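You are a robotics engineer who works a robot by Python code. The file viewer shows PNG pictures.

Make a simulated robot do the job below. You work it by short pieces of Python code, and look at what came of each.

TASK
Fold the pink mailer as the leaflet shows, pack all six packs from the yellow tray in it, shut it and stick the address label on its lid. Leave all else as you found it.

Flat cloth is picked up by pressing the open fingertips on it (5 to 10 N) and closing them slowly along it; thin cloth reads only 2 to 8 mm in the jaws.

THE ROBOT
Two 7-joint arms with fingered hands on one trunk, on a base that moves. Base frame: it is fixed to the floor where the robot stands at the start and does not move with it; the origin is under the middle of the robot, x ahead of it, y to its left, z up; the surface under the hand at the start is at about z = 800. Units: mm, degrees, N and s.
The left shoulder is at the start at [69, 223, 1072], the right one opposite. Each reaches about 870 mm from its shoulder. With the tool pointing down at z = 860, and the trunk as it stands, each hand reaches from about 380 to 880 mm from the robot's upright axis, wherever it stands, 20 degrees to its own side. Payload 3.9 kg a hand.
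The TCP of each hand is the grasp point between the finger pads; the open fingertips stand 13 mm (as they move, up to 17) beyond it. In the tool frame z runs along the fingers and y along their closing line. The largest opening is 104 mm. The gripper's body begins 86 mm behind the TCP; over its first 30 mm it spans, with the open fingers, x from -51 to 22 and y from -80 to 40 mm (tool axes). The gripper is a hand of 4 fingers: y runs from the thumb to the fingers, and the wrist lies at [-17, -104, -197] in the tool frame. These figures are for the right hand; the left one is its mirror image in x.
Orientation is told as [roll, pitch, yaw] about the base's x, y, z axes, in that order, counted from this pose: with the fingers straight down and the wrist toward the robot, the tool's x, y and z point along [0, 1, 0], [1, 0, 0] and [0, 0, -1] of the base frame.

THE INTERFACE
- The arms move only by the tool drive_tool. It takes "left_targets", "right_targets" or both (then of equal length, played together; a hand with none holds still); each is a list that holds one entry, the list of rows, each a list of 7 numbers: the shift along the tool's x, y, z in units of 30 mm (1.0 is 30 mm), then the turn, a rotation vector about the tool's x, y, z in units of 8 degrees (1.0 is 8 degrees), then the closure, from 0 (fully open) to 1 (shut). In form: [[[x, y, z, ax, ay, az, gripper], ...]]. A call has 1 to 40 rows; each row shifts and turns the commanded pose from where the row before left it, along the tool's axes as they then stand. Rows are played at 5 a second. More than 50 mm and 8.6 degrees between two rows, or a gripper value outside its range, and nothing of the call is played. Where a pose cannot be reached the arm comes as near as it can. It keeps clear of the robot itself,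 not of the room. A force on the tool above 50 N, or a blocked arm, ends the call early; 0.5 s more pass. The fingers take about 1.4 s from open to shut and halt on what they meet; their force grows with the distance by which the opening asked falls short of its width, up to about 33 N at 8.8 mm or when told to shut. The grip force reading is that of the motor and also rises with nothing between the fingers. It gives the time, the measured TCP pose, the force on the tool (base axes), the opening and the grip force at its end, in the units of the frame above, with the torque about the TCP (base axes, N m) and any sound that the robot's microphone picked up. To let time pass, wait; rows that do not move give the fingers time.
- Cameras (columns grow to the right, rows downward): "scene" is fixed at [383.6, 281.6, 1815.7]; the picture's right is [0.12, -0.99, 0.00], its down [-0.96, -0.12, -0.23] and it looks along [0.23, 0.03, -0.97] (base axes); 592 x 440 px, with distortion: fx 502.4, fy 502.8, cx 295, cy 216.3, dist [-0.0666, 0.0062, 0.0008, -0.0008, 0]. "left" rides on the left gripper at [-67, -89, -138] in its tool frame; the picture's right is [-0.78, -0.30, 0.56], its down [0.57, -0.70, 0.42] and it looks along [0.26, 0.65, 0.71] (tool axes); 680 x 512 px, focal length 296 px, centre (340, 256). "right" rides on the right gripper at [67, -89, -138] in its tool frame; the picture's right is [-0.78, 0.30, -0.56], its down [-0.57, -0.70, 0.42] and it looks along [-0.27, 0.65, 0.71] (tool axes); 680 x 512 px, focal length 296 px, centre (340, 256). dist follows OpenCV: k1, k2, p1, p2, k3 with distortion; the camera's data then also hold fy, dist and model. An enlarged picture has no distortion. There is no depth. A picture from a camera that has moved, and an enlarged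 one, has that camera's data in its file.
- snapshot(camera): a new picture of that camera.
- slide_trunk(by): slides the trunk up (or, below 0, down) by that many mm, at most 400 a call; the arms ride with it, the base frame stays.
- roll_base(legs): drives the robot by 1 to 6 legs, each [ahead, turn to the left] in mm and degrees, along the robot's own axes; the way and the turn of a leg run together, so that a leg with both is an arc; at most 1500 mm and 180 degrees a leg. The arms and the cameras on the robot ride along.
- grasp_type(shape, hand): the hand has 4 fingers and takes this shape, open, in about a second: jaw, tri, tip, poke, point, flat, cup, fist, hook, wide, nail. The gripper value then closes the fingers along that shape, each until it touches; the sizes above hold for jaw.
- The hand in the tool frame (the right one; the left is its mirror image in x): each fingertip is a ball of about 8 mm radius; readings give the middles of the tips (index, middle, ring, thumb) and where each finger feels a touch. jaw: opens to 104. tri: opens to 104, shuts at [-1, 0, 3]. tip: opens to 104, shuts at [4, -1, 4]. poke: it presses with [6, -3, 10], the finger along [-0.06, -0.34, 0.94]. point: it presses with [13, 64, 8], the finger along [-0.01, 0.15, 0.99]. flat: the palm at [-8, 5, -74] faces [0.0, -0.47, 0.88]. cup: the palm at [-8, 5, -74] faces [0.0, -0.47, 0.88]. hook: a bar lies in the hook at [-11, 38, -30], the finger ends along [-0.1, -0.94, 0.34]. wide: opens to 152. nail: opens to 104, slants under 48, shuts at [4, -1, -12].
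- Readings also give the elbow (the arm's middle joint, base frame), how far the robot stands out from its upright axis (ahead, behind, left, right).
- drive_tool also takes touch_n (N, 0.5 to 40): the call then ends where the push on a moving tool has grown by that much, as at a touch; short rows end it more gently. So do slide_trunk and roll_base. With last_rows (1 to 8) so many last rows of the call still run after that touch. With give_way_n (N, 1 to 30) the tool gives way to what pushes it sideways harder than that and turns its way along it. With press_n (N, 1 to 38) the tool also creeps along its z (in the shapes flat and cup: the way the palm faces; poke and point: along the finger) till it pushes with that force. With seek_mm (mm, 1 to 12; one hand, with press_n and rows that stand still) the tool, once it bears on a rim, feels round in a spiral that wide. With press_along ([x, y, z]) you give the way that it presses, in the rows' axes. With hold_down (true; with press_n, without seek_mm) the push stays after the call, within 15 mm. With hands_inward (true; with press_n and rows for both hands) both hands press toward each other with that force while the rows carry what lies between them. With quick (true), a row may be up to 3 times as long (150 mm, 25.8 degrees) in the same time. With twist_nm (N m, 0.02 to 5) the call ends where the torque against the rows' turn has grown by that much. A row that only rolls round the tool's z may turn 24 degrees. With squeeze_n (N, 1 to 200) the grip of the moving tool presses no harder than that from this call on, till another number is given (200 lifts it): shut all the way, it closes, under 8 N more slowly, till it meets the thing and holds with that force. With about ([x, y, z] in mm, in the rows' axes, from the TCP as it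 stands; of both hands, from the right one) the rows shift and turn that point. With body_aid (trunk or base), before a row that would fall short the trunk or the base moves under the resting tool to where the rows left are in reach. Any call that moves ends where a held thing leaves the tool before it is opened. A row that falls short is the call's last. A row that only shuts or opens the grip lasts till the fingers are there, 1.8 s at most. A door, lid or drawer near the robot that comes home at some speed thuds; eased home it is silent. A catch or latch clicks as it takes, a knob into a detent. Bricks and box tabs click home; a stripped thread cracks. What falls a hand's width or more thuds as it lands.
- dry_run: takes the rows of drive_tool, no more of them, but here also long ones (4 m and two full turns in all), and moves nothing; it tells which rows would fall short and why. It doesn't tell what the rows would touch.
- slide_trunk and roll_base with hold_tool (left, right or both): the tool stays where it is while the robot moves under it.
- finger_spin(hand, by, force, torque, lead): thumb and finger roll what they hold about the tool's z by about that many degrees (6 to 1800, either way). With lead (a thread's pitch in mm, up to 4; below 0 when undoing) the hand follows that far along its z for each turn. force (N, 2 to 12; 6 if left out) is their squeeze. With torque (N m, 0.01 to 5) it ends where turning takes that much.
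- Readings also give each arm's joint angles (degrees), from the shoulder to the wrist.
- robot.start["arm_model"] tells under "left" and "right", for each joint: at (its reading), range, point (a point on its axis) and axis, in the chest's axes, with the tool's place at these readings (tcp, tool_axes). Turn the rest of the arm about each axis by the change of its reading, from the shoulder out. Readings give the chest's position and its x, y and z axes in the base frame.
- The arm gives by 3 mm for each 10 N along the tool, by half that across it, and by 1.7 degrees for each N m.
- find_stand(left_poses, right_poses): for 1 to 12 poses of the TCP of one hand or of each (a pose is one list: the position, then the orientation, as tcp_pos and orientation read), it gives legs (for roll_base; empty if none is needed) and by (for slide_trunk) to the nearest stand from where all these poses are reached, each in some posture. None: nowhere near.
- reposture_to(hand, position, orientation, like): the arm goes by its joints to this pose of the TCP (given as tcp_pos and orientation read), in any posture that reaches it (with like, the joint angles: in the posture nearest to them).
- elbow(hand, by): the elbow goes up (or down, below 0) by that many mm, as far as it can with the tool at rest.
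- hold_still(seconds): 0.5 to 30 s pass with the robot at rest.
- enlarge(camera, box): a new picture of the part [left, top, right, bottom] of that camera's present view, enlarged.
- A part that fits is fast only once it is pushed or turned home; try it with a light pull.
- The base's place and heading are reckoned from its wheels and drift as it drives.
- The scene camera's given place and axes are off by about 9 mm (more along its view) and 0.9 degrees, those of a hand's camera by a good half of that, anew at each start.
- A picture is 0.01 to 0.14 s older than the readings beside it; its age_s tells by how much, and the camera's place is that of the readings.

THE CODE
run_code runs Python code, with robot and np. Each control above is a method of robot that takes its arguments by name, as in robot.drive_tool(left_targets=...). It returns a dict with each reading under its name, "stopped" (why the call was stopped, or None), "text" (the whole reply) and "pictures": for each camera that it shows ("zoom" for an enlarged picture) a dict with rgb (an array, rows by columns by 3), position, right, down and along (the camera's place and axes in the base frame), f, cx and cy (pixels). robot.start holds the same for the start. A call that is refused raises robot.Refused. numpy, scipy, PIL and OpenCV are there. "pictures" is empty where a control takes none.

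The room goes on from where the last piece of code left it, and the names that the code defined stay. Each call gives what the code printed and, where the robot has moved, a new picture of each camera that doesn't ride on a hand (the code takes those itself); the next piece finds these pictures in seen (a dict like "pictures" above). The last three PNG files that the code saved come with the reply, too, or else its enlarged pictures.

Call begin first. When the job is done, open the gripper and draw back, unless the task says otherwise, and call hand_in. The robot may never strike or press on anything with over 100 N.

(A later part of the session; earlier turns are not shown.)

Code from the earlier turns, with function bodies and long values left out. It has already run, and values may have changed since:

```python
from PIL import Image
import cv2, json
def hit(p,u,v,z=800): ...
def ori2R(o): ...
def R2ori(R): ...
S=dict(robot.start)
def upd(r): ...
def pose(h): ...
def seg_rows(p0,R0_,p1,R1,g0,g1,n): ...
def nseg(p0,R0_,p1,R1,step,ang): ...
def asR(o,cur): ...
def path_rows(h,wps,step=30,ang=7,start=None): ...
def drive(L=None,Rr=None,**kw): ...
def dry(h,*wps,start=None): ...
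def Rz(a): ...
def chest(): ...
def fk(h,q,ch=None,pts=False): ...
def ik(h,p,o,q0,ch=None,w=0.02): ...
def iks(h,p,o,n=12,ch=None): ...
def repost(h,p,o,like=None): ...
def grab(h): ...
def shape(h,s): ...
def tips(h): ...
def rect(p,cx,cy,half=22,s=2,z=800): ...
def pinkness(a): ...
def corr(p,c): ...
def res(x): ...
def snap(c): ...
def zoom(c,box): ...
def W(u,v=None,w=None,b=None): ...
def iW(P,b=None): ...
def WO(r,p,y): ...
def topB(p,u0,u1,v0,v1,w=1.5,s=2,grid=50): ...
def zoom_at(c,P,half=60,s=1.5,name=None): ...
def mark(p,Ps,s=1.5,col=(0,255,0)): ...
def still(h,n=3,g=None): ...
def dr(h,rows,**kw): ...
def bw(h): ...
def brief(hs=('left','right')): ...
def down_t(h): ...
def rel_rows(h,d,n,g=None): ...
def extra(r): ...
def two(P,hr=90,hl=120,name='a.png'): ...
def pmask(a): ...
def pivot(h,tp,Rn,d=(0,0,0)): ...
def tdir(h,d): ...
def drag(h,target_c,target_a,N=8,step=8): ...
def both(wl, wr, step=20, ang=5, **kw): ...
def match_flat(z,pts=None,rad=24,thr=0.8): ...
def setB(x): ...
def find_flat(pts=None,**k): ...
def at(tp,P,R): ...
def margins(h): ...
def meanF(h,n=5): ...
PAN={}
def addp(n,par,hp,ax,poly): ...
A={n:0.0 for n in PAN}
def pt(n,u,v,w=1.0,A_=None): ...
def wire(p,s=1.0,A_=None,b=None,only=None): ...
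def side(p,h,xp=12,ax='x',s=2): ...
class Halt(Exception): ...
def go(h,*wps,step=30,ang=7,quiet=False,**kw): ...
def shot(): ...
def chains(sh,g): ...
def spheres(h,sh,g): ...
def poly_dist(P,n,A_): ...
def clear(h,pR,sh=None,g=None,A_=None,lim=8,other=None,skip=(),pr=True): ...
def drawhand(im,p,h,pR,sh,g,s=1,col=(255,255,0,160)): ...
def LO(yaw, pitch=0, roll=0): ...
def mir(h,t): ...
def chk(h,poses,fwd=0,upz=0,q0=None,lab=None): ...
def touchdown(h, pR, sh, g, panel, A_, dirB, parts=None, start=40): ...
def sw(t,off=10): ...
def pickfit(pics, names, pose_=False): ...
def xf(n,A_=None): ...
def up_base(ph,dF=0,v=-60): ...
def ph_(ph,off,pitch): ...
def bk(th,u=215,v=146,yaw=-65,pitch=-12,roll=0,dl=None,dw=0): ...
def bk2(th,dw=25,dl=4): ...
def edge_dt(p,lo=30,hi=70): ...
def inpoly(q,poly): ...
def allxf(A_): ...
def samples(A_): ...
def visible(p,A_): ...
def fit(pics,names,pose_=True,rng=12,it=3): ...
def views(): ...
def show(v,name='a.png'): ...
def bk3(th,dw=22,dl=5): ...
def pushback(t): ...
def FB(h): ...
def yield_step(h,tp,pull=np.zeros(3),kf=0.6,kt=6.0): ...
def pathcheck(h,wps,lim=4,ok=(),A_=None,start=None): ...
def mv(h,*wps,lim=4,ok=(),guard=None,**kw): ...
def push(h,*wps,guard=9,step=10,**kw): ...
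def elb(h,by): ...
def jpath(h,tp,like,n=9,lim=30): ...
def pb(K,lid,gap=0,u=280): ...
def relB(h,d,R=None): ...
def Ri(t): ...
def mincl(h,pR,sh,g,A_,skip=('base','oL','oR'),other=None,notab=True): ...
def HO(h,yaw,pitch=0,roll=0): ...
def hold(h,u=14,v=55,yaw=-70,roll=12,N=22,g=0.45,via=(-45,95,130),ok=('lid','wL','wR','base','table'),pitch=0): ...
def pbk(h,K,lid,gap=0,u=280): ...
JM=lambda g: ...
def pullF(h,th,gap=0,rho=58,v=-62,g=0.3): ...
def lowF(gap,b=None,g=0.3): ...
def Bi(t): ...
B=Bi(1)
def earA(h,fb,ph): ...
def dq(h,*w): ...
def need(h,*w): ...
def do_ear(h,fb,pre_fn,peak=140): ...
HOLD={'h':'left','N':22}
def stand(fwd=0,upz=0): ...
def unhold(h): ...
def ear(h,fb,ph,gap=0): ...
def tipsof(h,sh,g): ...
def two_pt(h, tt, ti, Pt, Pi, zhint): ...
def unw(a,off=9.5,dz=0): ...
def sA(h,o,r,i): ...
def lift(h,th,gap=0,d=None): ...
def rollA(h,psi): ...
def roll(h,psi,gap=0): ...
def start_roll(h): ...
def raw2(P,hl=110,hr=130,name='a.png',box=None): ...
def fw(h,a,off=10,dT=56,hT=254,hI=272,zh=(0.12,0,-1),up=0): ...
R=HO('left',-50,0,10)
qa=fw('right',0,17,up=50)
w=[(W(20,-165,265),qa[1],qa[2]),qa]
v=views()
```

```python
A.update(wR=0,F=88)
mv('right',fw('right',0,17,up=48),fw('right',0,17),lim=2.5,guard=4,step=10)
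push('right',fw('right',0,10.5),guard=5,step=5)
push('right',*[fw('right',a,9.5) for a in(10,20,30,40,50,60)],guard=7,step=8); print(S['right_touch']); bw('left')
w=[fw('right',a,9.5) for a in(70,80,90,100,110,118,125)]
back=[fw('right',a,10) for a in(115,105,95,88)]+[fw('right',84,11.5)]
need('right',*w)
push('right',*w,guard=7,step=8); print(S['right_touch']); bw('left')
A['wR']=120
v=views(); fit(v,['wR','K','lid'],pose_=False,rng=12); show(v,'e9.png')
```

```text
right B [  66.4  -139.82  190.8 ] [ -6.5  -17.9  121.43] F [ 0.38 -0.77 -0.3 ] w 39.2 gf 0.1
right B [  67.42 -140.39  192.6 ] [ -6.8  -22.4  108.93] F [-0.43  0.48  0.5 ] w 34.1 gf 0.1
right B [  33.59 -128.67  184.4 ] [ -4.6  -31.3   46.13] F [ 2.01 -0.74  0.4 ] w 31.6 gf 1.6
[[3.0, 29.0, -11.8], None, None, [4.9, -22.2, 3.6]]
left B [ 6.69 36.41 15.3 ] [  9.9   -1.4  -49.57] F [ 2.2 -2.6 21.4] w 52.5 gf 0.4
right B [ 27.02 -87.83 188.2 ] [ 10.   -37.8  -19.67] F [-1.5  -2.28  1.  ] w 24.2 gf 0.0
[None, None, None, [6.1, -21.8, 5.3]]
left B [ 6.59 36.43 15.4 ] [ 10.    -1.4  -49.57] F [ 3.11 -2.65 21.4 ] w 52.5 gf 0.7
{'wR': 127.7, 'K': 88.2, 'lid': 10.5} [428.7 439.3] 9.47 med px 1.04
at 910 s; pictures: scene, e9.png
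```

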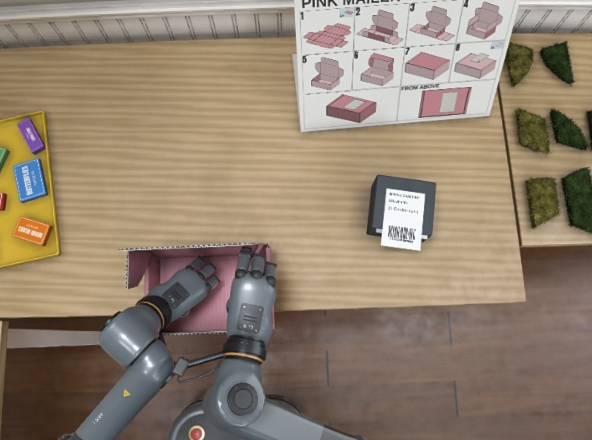

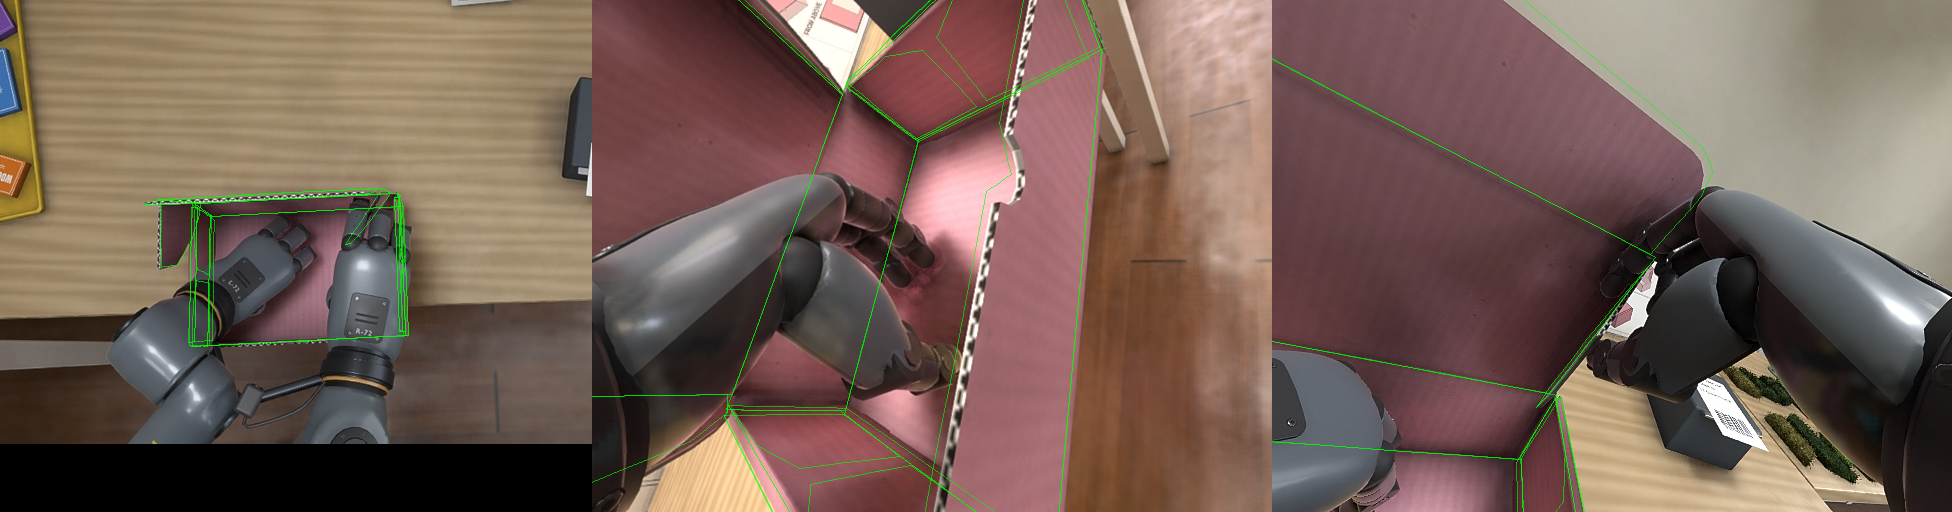

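```python
push('right',*back[:4],guard=7,step=8)
push('right',fw('right',86,11.5),guard=5,step=5)
A['wR']=86
p,R=pose('right'); up=Rz(B['a'])@np.array([-14,-1,50.])
push('right',(p+up,R),guard=4,step=10)
mv('right',(W(-20,-150,245),HO('right',-50,-10,5)),lim=5,step=25)
v=views(); fit(v,['wR','wL','K','lid','F','tuck'],rng=8); show(v,'f1.png')
```

```text
right B [  30.28 -113.21  184.  ] [  0.5  -32.4   17.73] F [-1.07 -0.33 -0.8 ] w 34.7 gf 0.1
right B [  27.93 -114.54  185.9 ] [ -1.3  -32.6   23.83] F [ 0.31  0.66 -0.2 ] w 32.5 gf 0.1
right B [  16.62 -114.28  235.9 ] [ -1.3  -32.6   23.73] F [0.2  0.58 0.9 ] w 32.1 gf 0.1
right B [ -20.87 -150.61  245.3 ] [-4.6  -9.9  50.23] F [-0.41 -0.03 -1.6 ] w 32.1 gf 0.1
{'wR': 83.2, 'wL': 82.9, 'K': 88.1, 'lid': 10.2, 'F': 87.5, 'tuck': 5.3} [430.6 439.4] 9.24 med px 0.66
at 917 s; pictures: scene, f1.png
```

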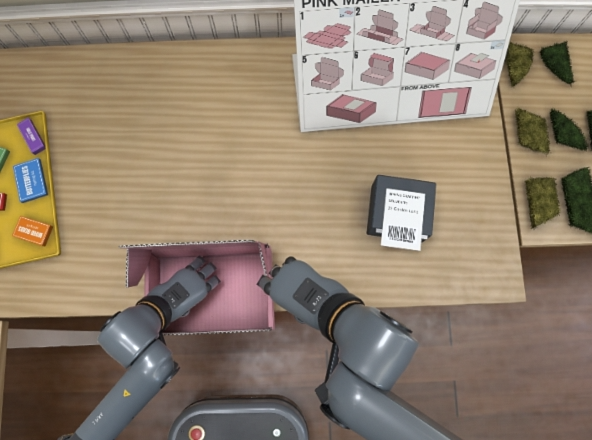

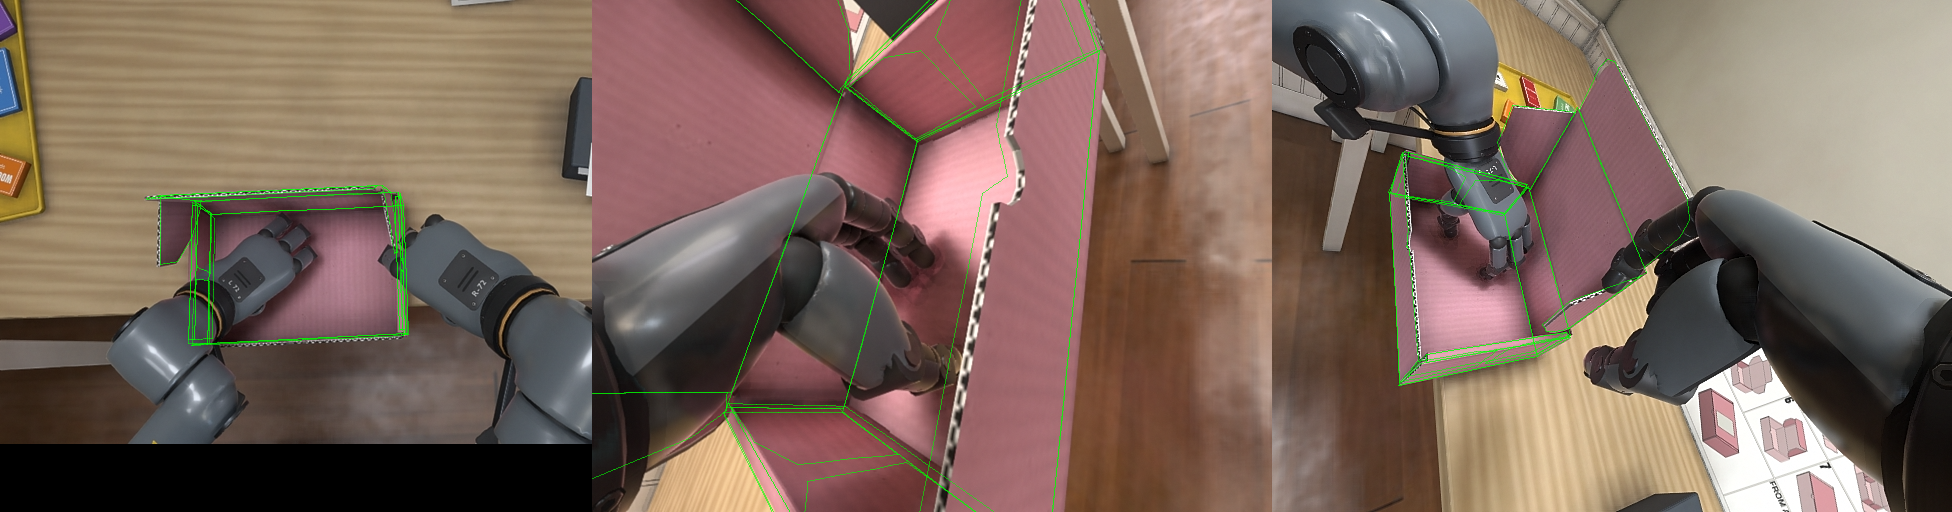

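```python
print(chains('flat',0))
poly0=PAN['tuck']['poly'].copy()
z1=zoom_at('right',W(pt('tuck',360,60,1)),60)
z2=zoom_at('scene',W(pt('tuck',340,60,1)),60)
Image.fromarray(np.hstack([np.array(wire(z1)),cv2.resize(np.array(wire(z2)),(680,512))])).save('f2.png')
```

```text
{'index': [(12, 30, -75), (14, 65, -48), (15, 84, -31), (16, 95, -21)], 'middle': [(-11, 33, -73), (-11, 72, -47), (-11, 93, -29), (-11, 105, -18)], 'ring': [(-34, 28, -76), (-37, 66, -49), (-38, 86, -31), (-39, 96, -21)], 'thumb': [(10, -25, -92), (28, 14, -70), (36, 42, -54), (43, 57, -45)]}
at 917 s; pictures: f2.png
```

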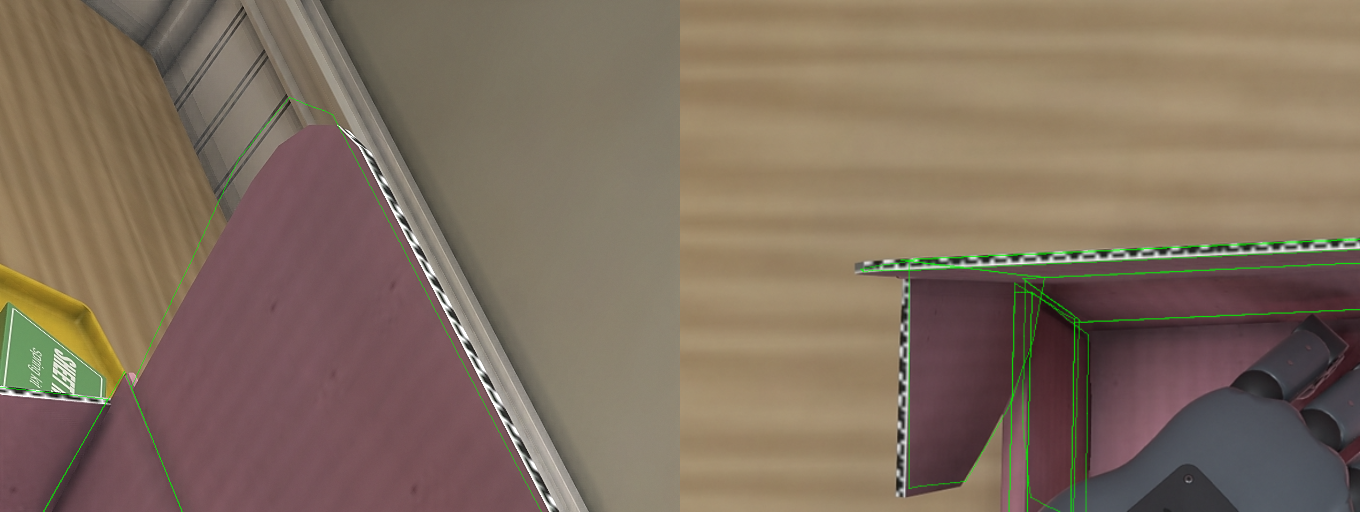

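```python
A['tuck']=1; L0=A['lid']
fd=np.array([0,33,29.]); fd/=np.linalg.norm(fd); print(fd, np.degrees(np.arctan2(fd[2],fd[1])))
fn=np.array([0,-fd[2],fd[1]])   # underside normal of the flat fingers (tool)
def tk(th,dl=0,slope=0,yaw=40,v0=-25,dist=30,up=0):
    # right flat hand, finger undersides on the tuck's free edge; slope>0: fingers point upward (seen along v)
    A_={**A,'tuck':th,'lid':L0+dl}; E=pt('tuck',370,v0,1,A_)
    s=np.radians(slope); n=np.array([np.sin(s),0,-np.cos(s)]); e1=np.array([np.cos(s),0,np.sin(s)])
    d=e1*np.cos(np.radians(yaw))+np.array([0,1,0])*np.sin(np.radians(yaw))
    Rb=np.array([np.cross(d,n),d,n]).T@np.array([np.cross(fd,fn),fd,fn])
    R=Rz(B['a'])@Rb; tp=np.array([-11,105,-18.])-fd*dist+fn*8.7
    p,R=at(tp,W(E),R); return (p+[0,0,up],R,0.0)
TK=[(1,0,-12),(2,6,-10),(15,5,-6),(30,3,0),(45,1,5),(60,0,10),(75,0,14),(88,0,18),(100,0,24)]
for yaw in(35,50):
  print('yaw',yaw)
  for th,dl,sl in TK:
    q=tk(th,dl,sl,yaw); print(th,iW(q[0]).round(),'wr',iW(q[0]+q[1]@[-17,-104,-197]).round(),end=''); clear('right',q[:2],'flat',0,{'tuck':th,'lid':L0+dl},lim=5,other=True)
  print(dq('right',tk(1,0,-12,yaw,up=30),*[tk(*t,yaw) for t in TK]))
```

```text
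[0.   0.75 0.66] 41.30861401354872
yaw 35
1 [ -5. -37. 227.] wr [-146. -171.  338.]   index2/tuck:-5 ring1/tuck:-5 middle1/tuck:-2 ring0/tuck:-0 middle2/tuck:5
2 [-26. -37. 220.] wr [-171. -171.  326.]   index2/tuck:-5 ring1/tuck:-5 middle1/tuck:-2 ring0/tuck:-0 middle2/tuck:5
15 [-32. -37. 212.] wr [-184. -171.  308.]   index2/tuck:-5 ring1/tuck:-5 middle1/tuck:-2 ring0/tuck:-0 middle2/tuck:5
30 [-33. -37. 200.] wr [-193. -171.  280.]   index2/tuck:-5 ring1/tuck:-4 middle1/tuck:-2 ring0/tuck:-1 middle2/tuck:5
45 [-31. -37. 187.] wr [-198. -171.  252.]   index2/tuck:-5 ring1/tuck:-4 middle1/tuck:-2 ring0/tuck:-1 middle2/tuck:5
60 [-30. -37. 170.] wr [-202. -171.  220.]   index2/tuck:-5 ring1/tuck:-4 middle1/tuck:-1 ring0/tuck:-1 middle2/tuck:4
75 [-29. -37. 151.] wr [-204. -171.  189.]   index2/tuck:-5 ring1/tuck:-4 middle1/tuck:-1 ring0/tuck:-1 middle2/tuck:3 ring2/tuck:4
88 [-23. -37. 134.] wr [-201. -171.  160.]   index2/tuck:-5 ring1/tuck:-4 middle1/tuck:-1 ring0/tuck:-1 ring2/tuck:1 middle2/tuck:2
100 [-12. -37. 120.] wr [-191. -171.  127.]   index2/tuck:-5 ring1/tuck:-4 ring2/tuck:-1 middle1/tuck:-1 ring0/tuck:-0 middle2/tuck:1
every row is in reach
yaw 50
1 [ -1. -46. 226.] wr [-102. -217.  329.]   ring0/tuck:-6 middle1/tuck:-2 index2/tuck:-1 ring1/tuck:-1 middle2/tuck:3
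2 [-22. -46. 220.] wr [-127. -217.  319.]   ring0/tuck:-6 middle1/tuck:-2 index2/tuck:-1 ring1/tuck:-1 middle2/tuck:3
15 [-28. -46. 212.] wr [-140. -217.  303.]   ring0/tuck:-6 middle1/tuck:-2 index2/tuck:-1 ring1/tuck:-1 middle2/tuck:3
30 [-28. -46. 200.] wr [-149. -217.  280.]   ring0/tuck:-5 middle1/tuck:-2 index2/tuck:-1 ring1/tuck:-0 middle2/tuck:3
45 [-27. -46. 187.] wr [-154. -217.  256.]   ring0/tuck:-5 middle1/tuck:-2 index2/tuck:-1 ring1/tuck:-1 middle2/tuck:3
60 [-26. -46. 171.] wr [-158. -217.  228.]   ring0/tuck:-5 middle1/tuck:-1 index2/tuck:-1 ring1/tuck:-1 middle2/tuck:3
75 [-25. -46. 152.] wr [-161. -217.  200.]   ring0/tuck:-5 ring1/tuck:-2 index2/tuck:-1 middle1/tuck:-1 middle2/tuck:2 ring2/tuck:5
88 [-19. -46. 136.] wr [-158. -217.  174.]   ring0/tuck:-5 ring1/tuck:-2 index2/tuck:-1 middle1/tuck:-1 middle2/tuck:1 ring2/tuck:1
100 [ -7. -46. 121.] wr [-150. -217.  145.]   ring0/tuck:-5 ring1/tuck:-3 index2/tuck:-1 ring2/tuck:-1 middle1/tuck:-1 middle2/tuck:0
every row is in reach
at 917 s; pictures: scene
```

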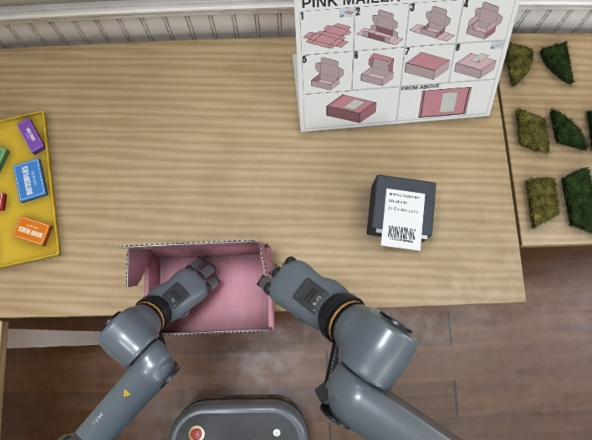

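```python
tk.__defaults__=(0,0,35,-25,42,0)
q=tk(1,0,-12,up=25); q0=(q[0]+Rz(B['a'])@[-70,-60,25],q[1])
clear('right',q0,'flat',0,lim=25,other=True); clear('right',q0,'tip',0,lim=25,other=True)
need('right',q0,q)
mv('right',q0,lim=8,step=25); shape('right','flat')
mv('right',q,lim=8,step=20)
v=views(); fit(v,['K','lid','tuck'],rng=5); L0=A['lid']; show(v,'f3.png')
```

```text
clear
   clear
right hand would fall short: row 3, 4, 5 (row 3: the arm would meet the robot's body; short by 7.0 mm and 3.0 degrees; another posture of the arm reaches the last pose; with body_aid the robot looks f
Traceback (most recent call last):
  File "code159", line 4, in <module>
    need('right',q0,q)
    ~~~~^^^^^^^^^^^^^^
  File "code93", line 8, in need
    if 'every row' not in t: print(t); raise Halt('reach')
                                       ^^^^^^^^^^^^^^^^^^^
Halt: reach
at 917 s; pictures: scene
```

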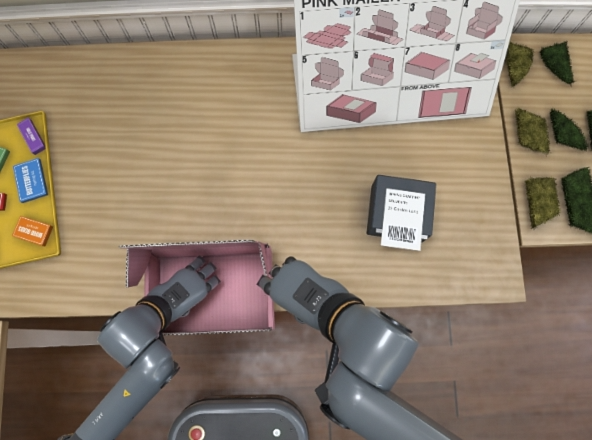

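```python
q=tk(1,0,-12,up=30); q0=(q[0]+Rz(B['a'])@[5,-70,50],q[1])
for sh in('flat','tip','jaw'): clear('right',q0,sh,0,lim=25,other=True)
p,R=pose('right'); w=[(W(-15,-150,300),R),q0]
print(dq('right',*w,q,*[tk(*t) for t in TK]))
need('right',*w,q)
mv('right',*w,lim=8,step=25); shape('right','flat')
mv('right',q,lim=8,step=20); margins('right')
v=views(); fit(v,['K','lid','tuck'],rng=5); L0=A['lid']; show(v,'f3.png')
```

```text
clear
   clear
   clear
every row is in reach
right B [  8.29 -99.09 304.2 ] [  7.8  -31.    30.16] F [-0.43  0.48  0.2 ] w 32.1 gf 0.0
right flat [[15.7, 92.1, -21.0], [-11.2, 99.4, -13.2], [-37.9, 90.4, -15.9], [45.9, 52.5, -45.1]] 96.0
right B [  5.18 -31.   255.5 ] [  7.9  -31.2   29.96] F [ 0.2  -0.64  0.8 ] w 96.0 gf 0.0
right [ 28.9  66.6 -40.2 139.3  23.6 -41.6  57.4] margin 4.699999999999989
{'K': 85.3, 'lid': 14.6, 'tuck': 1.4} [427.7 439.3] 9.12 med px 0.99
at 921 s; pictures: scene, f3.png
```

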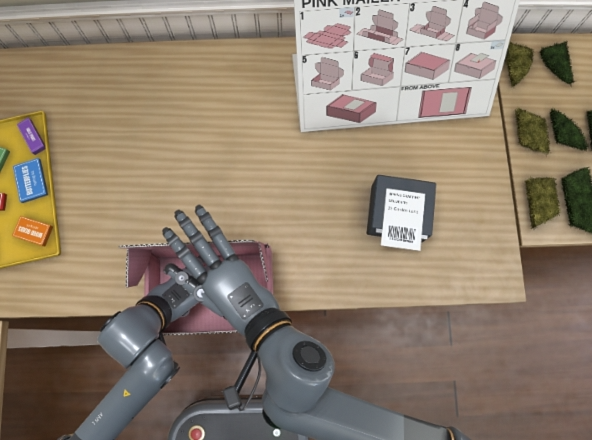

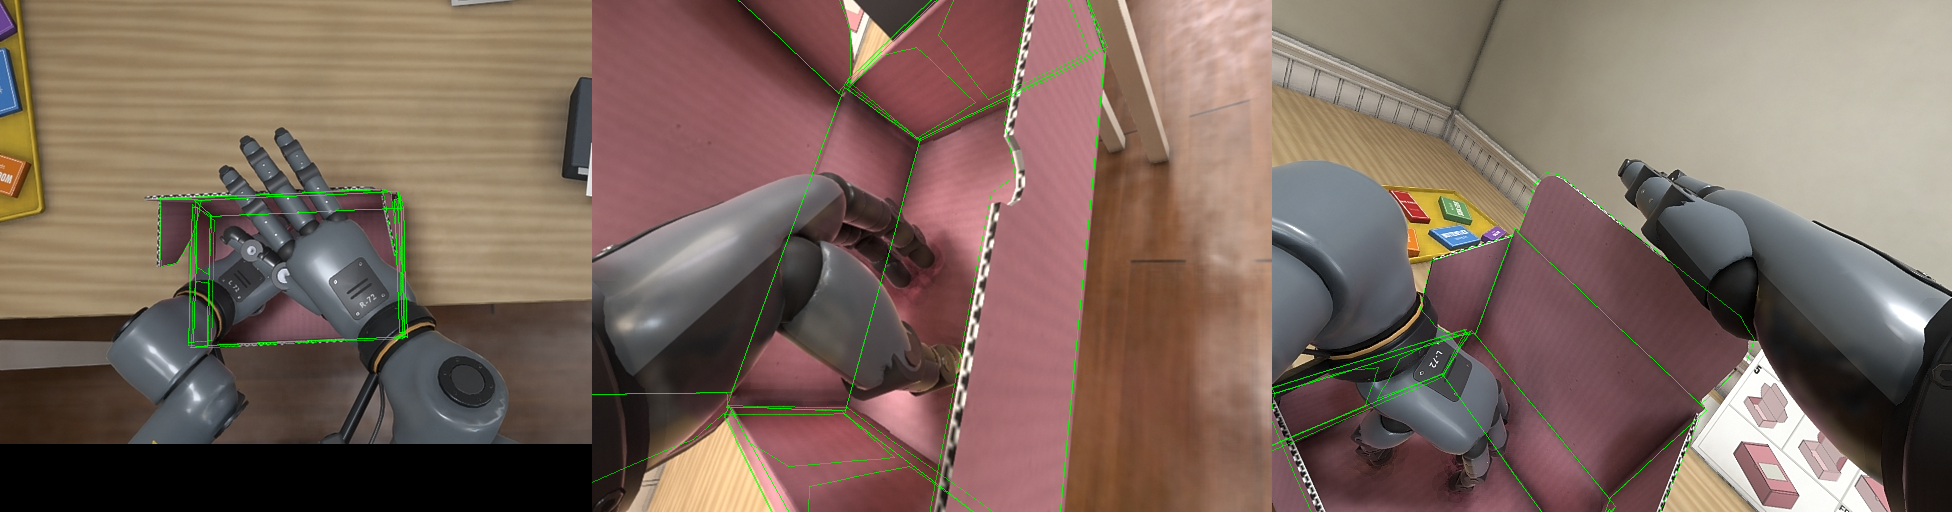

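```python
stand(-50,0)
print(dq('right',*[tk(*t) for t in TK]))
chk('right',[tk(*t)[:2] for t in TK])
q=tk(1,0,-12,up=14); go('right',q,step=10)
r=go('right',tk(1,0,-12,up=-3),touch_n=1.5,step=2)
print(r['stopped'],S['right_touch'],'dz',(pose('right')[0]-tk(1,0,-12)[0]).round(1))
v=views(); show(v,'f4.png')
```

```text
[-128.2, 381.7, 7.7] 1184.9
left B [ 7.29 35.91 15.6 ] [ 10.2   -1.4  -49.32] F [ 1.48 -2.16 21.5 ] w 53.0 gf 0.6
left [ 18.2  12.5 -33.6 102.1  16.3 -69.5  -8. ] margin 35.5
right [ 36.4  64.2 -43.7 130.   28.8 -38.2  54.1] margin 14.0
every row is in reach
   0 [ 45  71 -60 128  13 -29  73] err 0.0 margin 16 elbow [ 158  -55 1137]
   1 [ 52  77 -72 130  -6 -26  93] err 0.0 margin 14 elbow [ 154  -63 1169]
   2 [ 43  75 -67 129 -15 -27  94] err 0.0 margin 15 elbow [ 144  -66 1144]
   3 [ 30  69 -58 127 -25 -25  91] err 0.0 margin 17 elbow [ 125  -64 1095]
   4 [ 20  61 -50 123 -34 -22  86] err 0.0 margin 21 elbow [ 100  -54 1047]
   5 [ 10  51 -42 119 -43 -15  81] err 0.0 margin 25 elbow [ 63 -32 995]
   6 [  1  39 -34 114 -51  -6  75] err 0.0 margin 30 elbow [ 20   5 949]
   7 [ -5  26 -29 110 -50   3  60] err 0.0 margin 34 elbow [-15  53 918]
   8 [ -6  20 -29 107 -25   8  26] err 0.0 margin 37 elbow [-26  81 907]
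right B [  2.37 -29.44 237.1 ] [  8.   -31.3   29.98] F [ 0.29  0.56 -0.8 ] w 96.0 gf 0.0
STOPPED stopped in row 9 (right hand): the force on the tool changed by as much as was asked; the commanded pose now lies on the row's line, as far along as the tool got
right B [  2.75 -31.52 226.1 ] [  8.2  -31.1   30.38] F [0.15 0.28 0.5 ] w 0.0 gf 0.0
stopped in row 9 (right hand): the force on the tool changed by as much as was asked; the commanded pose now lies on the row's line, as far along as the tool got [[16.6, 91.9, -19.7], None, None, None] dz [ 0.6 -1.1  2.2]
at 927 s; pictures: scene, f4.png
```

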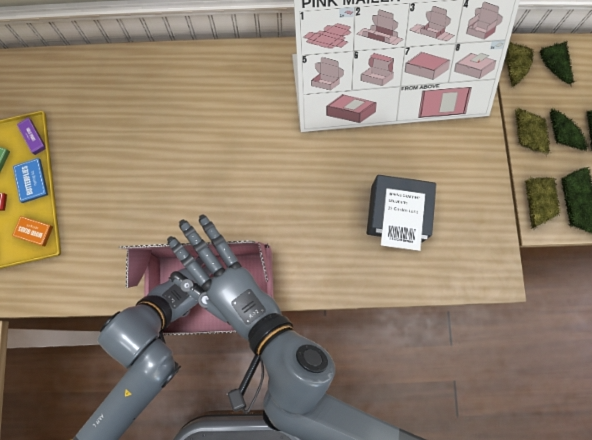

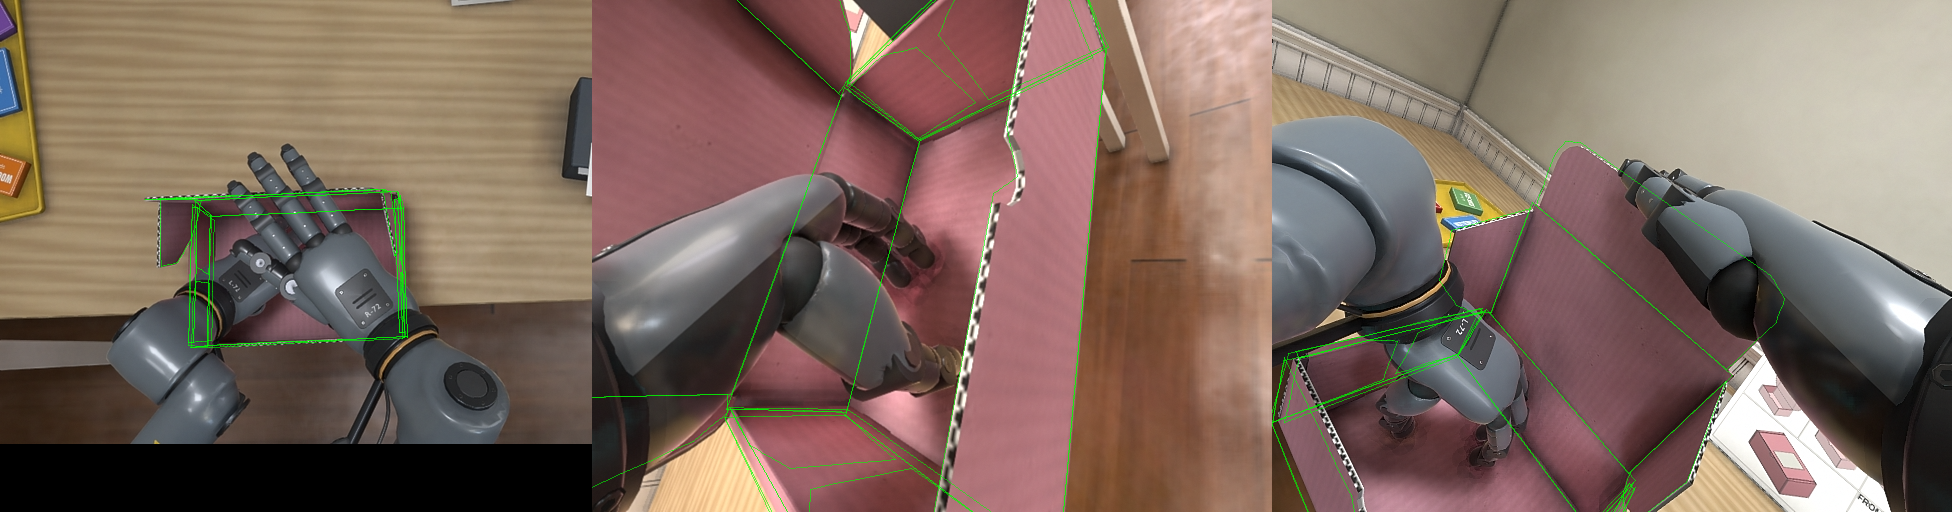

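```python
go('right',tk(1,0,-12,up=10),step=5,quiet=True)
tk.__defaults__=(0,0,35,-25,54,0)
go('right',tk(1,0,-12,up=13),step=8,quiet=True)
r=go('right',tk(1,0,-12,up=-4),touch_n=1.5,step=2)
dz=(pose('right')[0]-tk(1,0,-12)[0])[2]; print(S['right_touch'],dz)
DZ=dz-1.5
push('right',tk(2,5,-11,up=DZ),guard=10,step=4); print(S['right_touch'])
push('right',tk(15,5,-7,up=DZ),tk(30,3,-2,up=DZ),guard=12,step=4); print(S['right_touch'])
A.update(tuck=28,lid=L0+3)
v=views(); fit(v,['tuck','lid'],pose_=False,rng=15); show(v,'f5.png')
```

```text
STOPPED stopped in row 5 (right hand): the force on the tool changed by as much as was asked; the commanded pose now lies on the row's line, as far along as the tool got
right B [ 11.   -23.02 228.6 ] [  7.7  -31.2   30.18] F [-0.87 -0.98  0.2 ] w 0.0 gf 0.0
[[14.1, 77.8, -23.6], None, None, None] 6.79079340023668
right B [ -4.25 -24.63 223.2 ] [  7.2  -32.1   30.58] F [-0.57 -0.41  0.7 ] w 0.0 gf 0.1
[None, None, [-37.1, 66.0, -44.3], None]
right B [-19.63 -23.27 208.2 ] [  1.3  -40.6   34.58] F [-1.46 -0.88  7.5 ] w 0.0 gf 0.0
[[15.6, 92.5, -20.8], None, [-37.3, 64.9, -44.5], None]
{'tuck': 24.2, 'lid': 25.3} [427.7 439.3] 9.12 med px 2.19
at 935 s; pictures: scene, f5.png
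```

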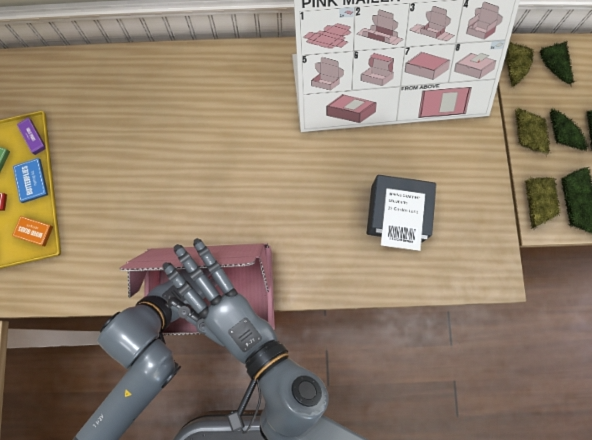

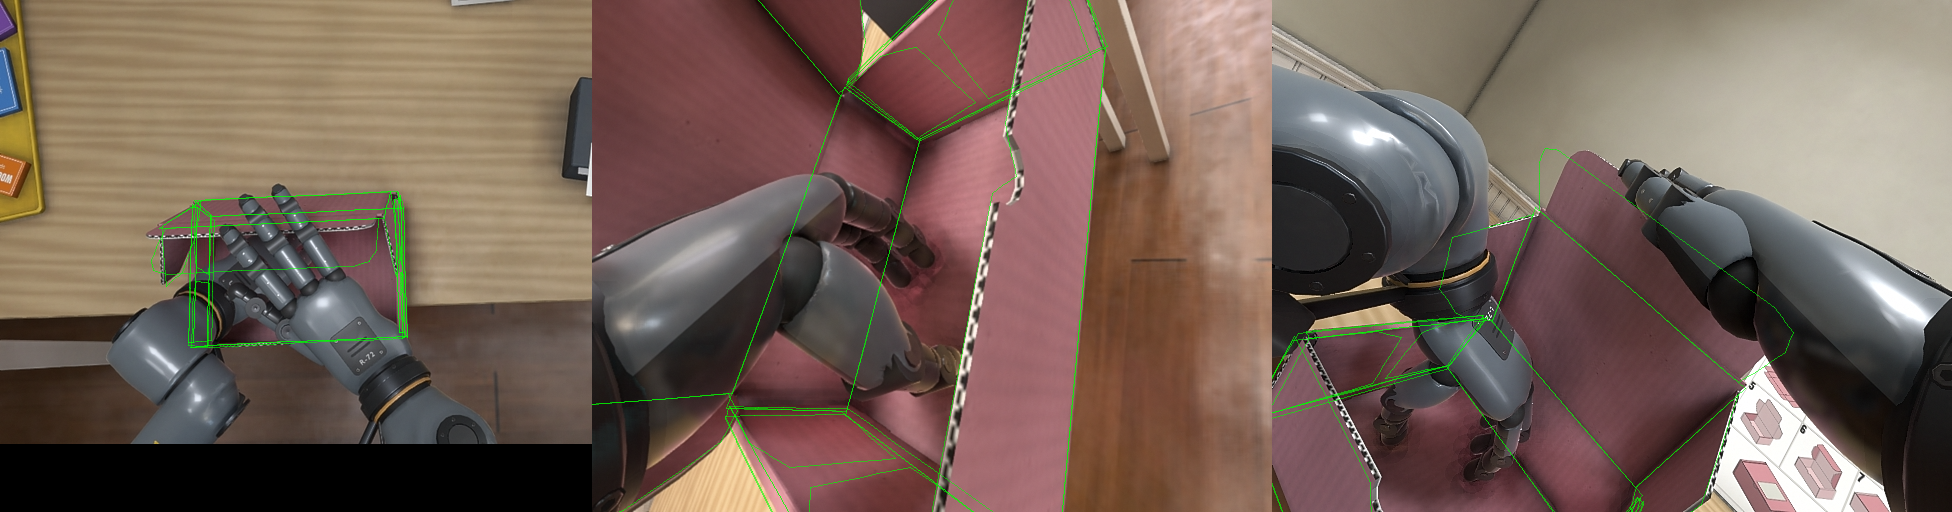

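```python
push('right',tk(15,5,-7,up=DZ+2),tk(2,4,-11,up=DZ+4),tk(1,1,-12,up=DZ+12),guard=12,step=6)
go('right',tk(1,0,-12,up=45),step=12); bw('left')
A.update(tuck=0,lid=L0+2)
v=views(); fit(v,['tuck','lid','wL','wR'],pose_=False,rng=8); show(v,'f6.png')
for g in(0.5,0.7,0.85,1.0): print(g,{k:np.round(v_).tolist() for k,v_ in chains('jaw',g).items() if k in('middle','thumb')})
```

```text
right B [ 10.64 -22.76 231.9 ] [  8.3  -30.3   29.68] F [-0.52 -0.73 -0.1 ] w 95.7 gf 0.1
right B [  9.86 -24.46 267.9 ] [  7.9  -31.2   30.28] F [-0.87  0.24  0.2 ] w 0.0 gf 0.1
left B [ 7.19 35.92 15.5 ] [ 10.2   -1.5  -49.42] F [ 0.73 -1.74 22.7 ] w 53.1 gf 0.9
{'tuck': -4.7, 'lid': 14.3, 'wL': 79.5, 'wR': 84.4} [427.7 439.3] 9.12 med px 1.00
0.5 {'middle': [[-11.0, 33.0, -73.0], [-11.0, 44.0, -32.0], [-11.0, 38.0, -10.0], [-11.0, 34.0, 4.0]], 'thumb': [[10.0, -25.0, -92.0], [6.0, -37.0, -48.0], [2.0, -36.0, -16.0], [0.0, -34.0, 2.0]]}
0.7 {'middle': [[-11.0, 33.0, -73.0], [-11.0, 39.0, -31.0], [-11.0, 30.0, -9.0], [-11.0, 24.0, 4.0]], 'thumb': [[10.0, -25.0, -92.0], [6.0, -33.0, -46.0], [2.0, -28.0, -14.0], [0.0, -24.0, 3.0]]}
0.85 {'middle': [[-11.0, 33.0, -73.0], [-11.0, 35.0, -30.0], [-11.0, 23.0, -8.0], [-11.0, 16.0, 4.0]], 'thumb': [[10.0, -25.0, -92.0], [6.0, -29.0, -45.0], [2.0, -21.0, -14.0], [0.0, -17.0, 3.0]]}
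1.0 {'middle': [[-11.0, 33.0, -73.0], [-11.0, 31.0, -29.0], [-11.0, 16.0, -8.0], [-11.0, 8.0, 4.0]], 'thumb': [[10.0, -25.0, -92.0], [6.0, -26.0, -44.0], [2.0, -15.0, -13.0], [0.0, -9.0, 3.0]]}
at 938 s; pictures: scene, f6.png
```

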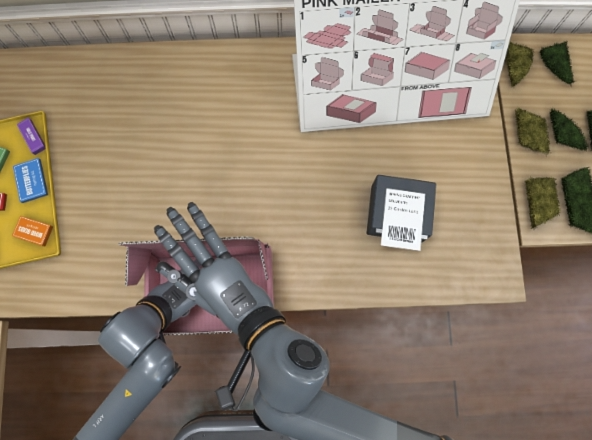

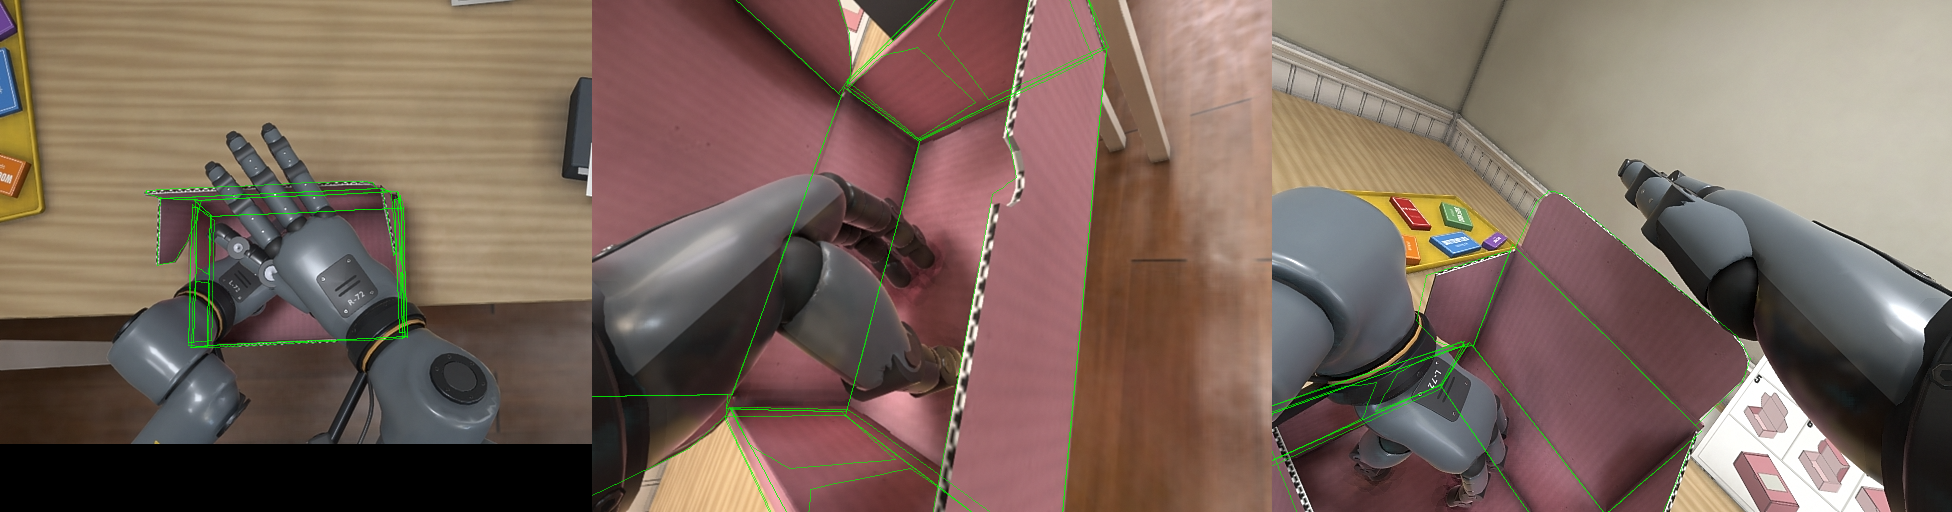

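```python
L0=A['lid']; K0=A['K']
def tc(th,beta,g=1.0,dl=0,v0=-45,r=24,back=0):
    A_={**A,'K':K0,'tuck':th,'lid':L0+dl}; R=HO('right',0,-(K0+L0+dl+th-90+beta))
    p,R=at(np.array([0,0,3.5+back]),W(pt('tuck',301+r,v0,1,A_)),R); return (p,R,g)
TC=[(-5,0,1,0),(0,12,1,0),(15,18,1,-3),(30,18,1,-6),(45,18,1,-8),(60,18,1,-8),(70,18,1,-8)]
for t in TC:
    q=tc(*t); print(t,iW(q[0]).round(),'wr',iW(q[0]+q[1]@[-17,-104,-197]).round(),end='')
    o=clear('right',q[:2],'jaw',0.97,{'tuck':t[0],'lid':L0+t[3]},lim=25,other=True,pr=False); print({k:round(d) for k,d in o.items() if k[1] not in('tuck','lid')})
qa=tc(-5,0,0.6,back=75)
print(dq('right',qa,*[tc(*t) for t in TC]))
chk('right',[qa[:2]]+[tc(*t)[:2] for t in TC])
```

```text
(-5, 0, 1, 0) [ 55. -45. 251.] wr [-64. -62. 439.]Traceback (most recent call last):
  File "code164", line 8, in <module>
    o=clear('right',q[:2],'jaw',0.97,{'tuck':t[0],'lid':L0+t[3]},lim=25,other=True,pr=False); print({k:round(d) for k,d in o.items() if k[1] not in('tuck','lid')})
  File "code37", line 48, in clear
    P,r,nm=spheres(h,sh,g); Pw=P@pR[1].T+pR[0]; Pb=iW(Pw); out={}
           ~~~~~~~^^^^^^^^
  File "code37", line 29, in spheres
    for t in np.linspace(0,1,[5,4,3][k],endpoint=False): P.append(np.array(c[k])*(1-t)+np.array(c[k+1])*t); r.append(rad[k]*(1-t)+rad[k+1]*t); nm.append(n+str(k))
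                                                                  ~~~~~~~~~~~~~~~~~~~~^~~~~~~~~~~~~~~~~~~
ValueError: operands could not be broadcast together with shapes (7,4) (3,)
at 938 s; pictures: none, as the robot has not moved
```

```python
TUCKSEQ=TC; TC=(10,-25,-92)
for t_ in TUCKSEQ:
    q=tc(*t_); print(t_,iW(q[0]).round(),'wr',iW(q[0]+q[1]@[-17,-104,-197]).round(),end='')
    o=clear('right',q[:2],'jaw',0.97,{'tuck':t_[0],'lid':L0+t_[3]},lim=25,other=True,pr=False); print({k:round(d) for k,d in o.items() if k[1] not in('tuck','lid')})
qa=tc(-5,0,0.6,back=75)
print(dq('right',qa,*[tc(*t_) for t_ in TUCKSEQ]))
chk('right',[qa[:2]]+[tc(*t_)[:2] for t_ in TUCKSEQ])
```

```text
(-5, 0, 1, 0) [ 55. -45. 251.] wr [-64. -62. 439.]{}
(0, 12, 1, 0) [ 52. -45. 250.] wr [-117.  -62.  395.]{}
(15, 18, 1, -3) [ 54. -45. 249.] wr [-151.  -62.  335.]{}
(30, 18, 1, -6) [ 57. -45. 247.] wr [-162.  -62.  288.]{}
(45, 18, 1, -8) [ 58. -45. 243.] wr [-165.  -62.  234.]{('cam', 'OTHER'): 18}
(60, 18, 1, -8) [ 54. -45. 237.] wr [-159.  -62.  170.]{('cam', 'OTHER'): -2}
(70, 18, 1, -8) [ 52. -45. 233.] wr [-146.  -62.  130.]{('cam', 'OTHER'): -6}
right hand would fall short: row 21, 22, 23, 24, 25 (row 21: the arm would meet the other arm; short by 2.0 mm and 5.0 degrees; another posture of the arm reaches the last pose; with body_aid the robo
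   0 [ 95  62 -78 115  65 -74  78] err 0.0 margin 29 elbow [ 232   43 1288]
   1 [ 86  59 -80 115  54 -71  81] err 0.0 margin 29 elbow [ 242   42 1243]
   2 [ 70  59 -73 122  24 -75  88] err 0.0 margin 22 elbow [ 233   22 1182]
   3 [ 51  52 -65 121 -10 -75  88] err 0.0 margin 23 elbow [ 209   19 1093]
   4 [ 39  46 -60 116 -32 -69  88] err 0.0 margin 28 elbow [ 179   26 1036]
   5 [ 29  40 -55 109 -57 -61  97] err 0.0 margin 35 elbow [147  36 995]
   6 [ 26  37 -54  99 -83 -60 115] err 0.0 margin 45 elbow [132  45 977]
   7 [ 27  35 -55  91 -95 -66 126] err 0.0 margin 46 elbow [138  54 976]
at 938 s; pictures: scene
```

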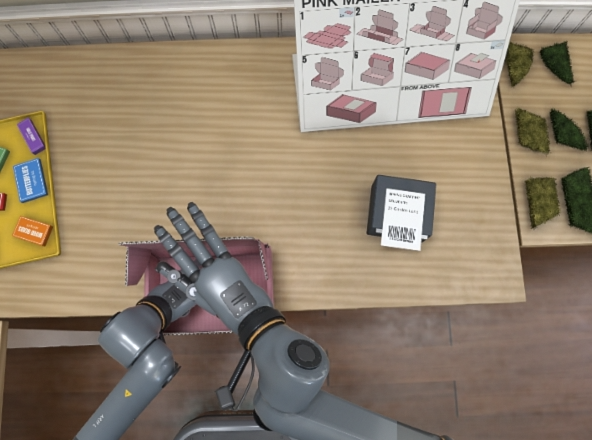

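```python
tc.__defaults__=(1.0,0,-66,24,0)
TUCKSEQ=TUCKSEQ[:-1]
for t_ in TUCKSEQ:
    q=tc(*t_); o=clear('right',q[:2],'jaw',0.97,{'tuck':t_[0],'lid':L0+t_[3]},lim=25,other=True,pr=False); print(t_,{k:round(d) for k,d in o.items() if k[1] not in('tuck','lid')})
qa=tc(-5,0,0.6,back=80)
print(dq('right',qa,*[tc(*t_) for t_ in TUCKSEQ]))
p,R=pose('right')
mv('right',(W(25,-50,335),R),lim=8,step=25); shape('right','jaw')
mv('right',qa,lim=8,step=20); mv('right',tc(-5,0,0.6),lim=4,guard=4,step=12)
r=dr('right',still('right',6,1.0),squeeze_n=18); bw('right'); print(S['right_touch'])
```

```text
(-5, 0, 1, 0) {}
(0, 12, 1, 0) {}
(15, 18, 1, -3) {}
(30, 18, 1, -6) {}
(45, 18, 1, -8) {}
(60, 18, 1, -8) {('cam', 'OTHER'): 13}
every row is in reach
right B [ 26.69 -48.94 334.3 ] [  8.   -31.2   30.28] F [-0.49  0.08  0.2 ] w 0.0 gf 0.0
right jaw [[11.8, 59.5, 2.0], [-11.1, 60.8, 3.5], [-34.9, 64.6, 0.0], [5.9, -53.7, 3.0]] 96.4
right B [ 49.45 -66.77 331.7 ] [ 0.4  -4.9   0.08] F [ 0.48 -0.18  1.4 ] w 46.7 gf 0.3
right B [ 53.82 -67.98 248.9 ] [-0.1  -4.7   0.28] F [ 0.49 -0.08  0.  ] w 41.6 gf 0.0
right B [ 54.03 -67.91 248.9 ] [-0.2  -4.7   0.38] F [-0.16 -0.99 -0.6 ] w 0.1 gf 18.1
[[7.9, 1.2, 3.6], [-10.6, 1.3, 3.3], [-31.0, 1.4, 0.4], [0.2, -2.1, 1.8]]
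at 949 s; pictures: scene
```

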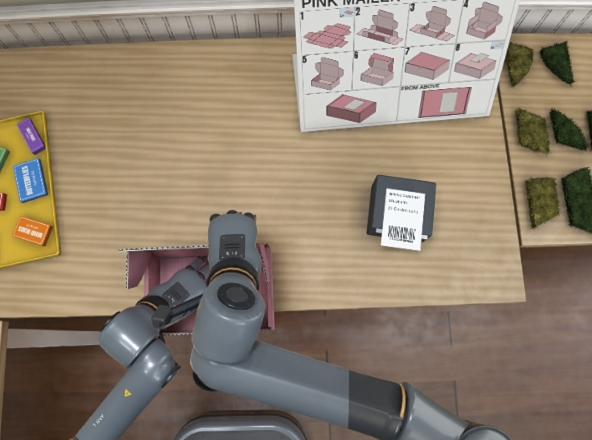

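```python
for t_ in TUCKSEQ[1:4]:
    push('right',tc(*t_),guard=12,step=5,ang=4); print(S['right_touch'],S['right_torque'])
A.update(tuck=30,lid=L0-6)
v=views(); fit(v,['tuck','lid'],pose_=False,rng=16); show(v,'f7.png')
```

```text
right B [ 53.5  -67.42 249.2 ] [ -0.1  -21.2   -0.22] F [ 0.5 -1.9 -3.1] w 0.1 gf 18.2
[[6.8, 1.0, 3.1], [-10.8, 1.8, 2.2], [-30.5, 1.9, -1.7], [-0.8, -2.3, 4.2]] [-0.02, 0.07, 0.1]
right B [ 55.06 -64.63 249.8 ] [  0.1  -39.6   -0.02] F [-1.25 -5.27  0.3 ] w 0.1 gf 17.1
[[7.1, 1.8, 2.1], [-10.5, 1.6, 1.0], [-30.1, 3.1, -2.0], [-0.8, -3.2, 5.2]] [-0.05, 0.22, 0.1]
right B [ 57.07 -65.36 248.1 ] [ -0.   -51.4   -0.22] F [-1.48 -2.9   0.9 ] w 0.1 gf 17.9
[[6.3, 0.8, 1.9], [-11.5, 1.8, 0.4], [-29.6, 2.7, -2.0], [-0.3, -3.0, 5.5]] [-0.06, 0.36, 0.13]
{'tuck': 33.6, 'lid': 9.2} [427.7 439.3] 9.12 med px 1.39
at 953 s; pictures: scene, f7.png
```

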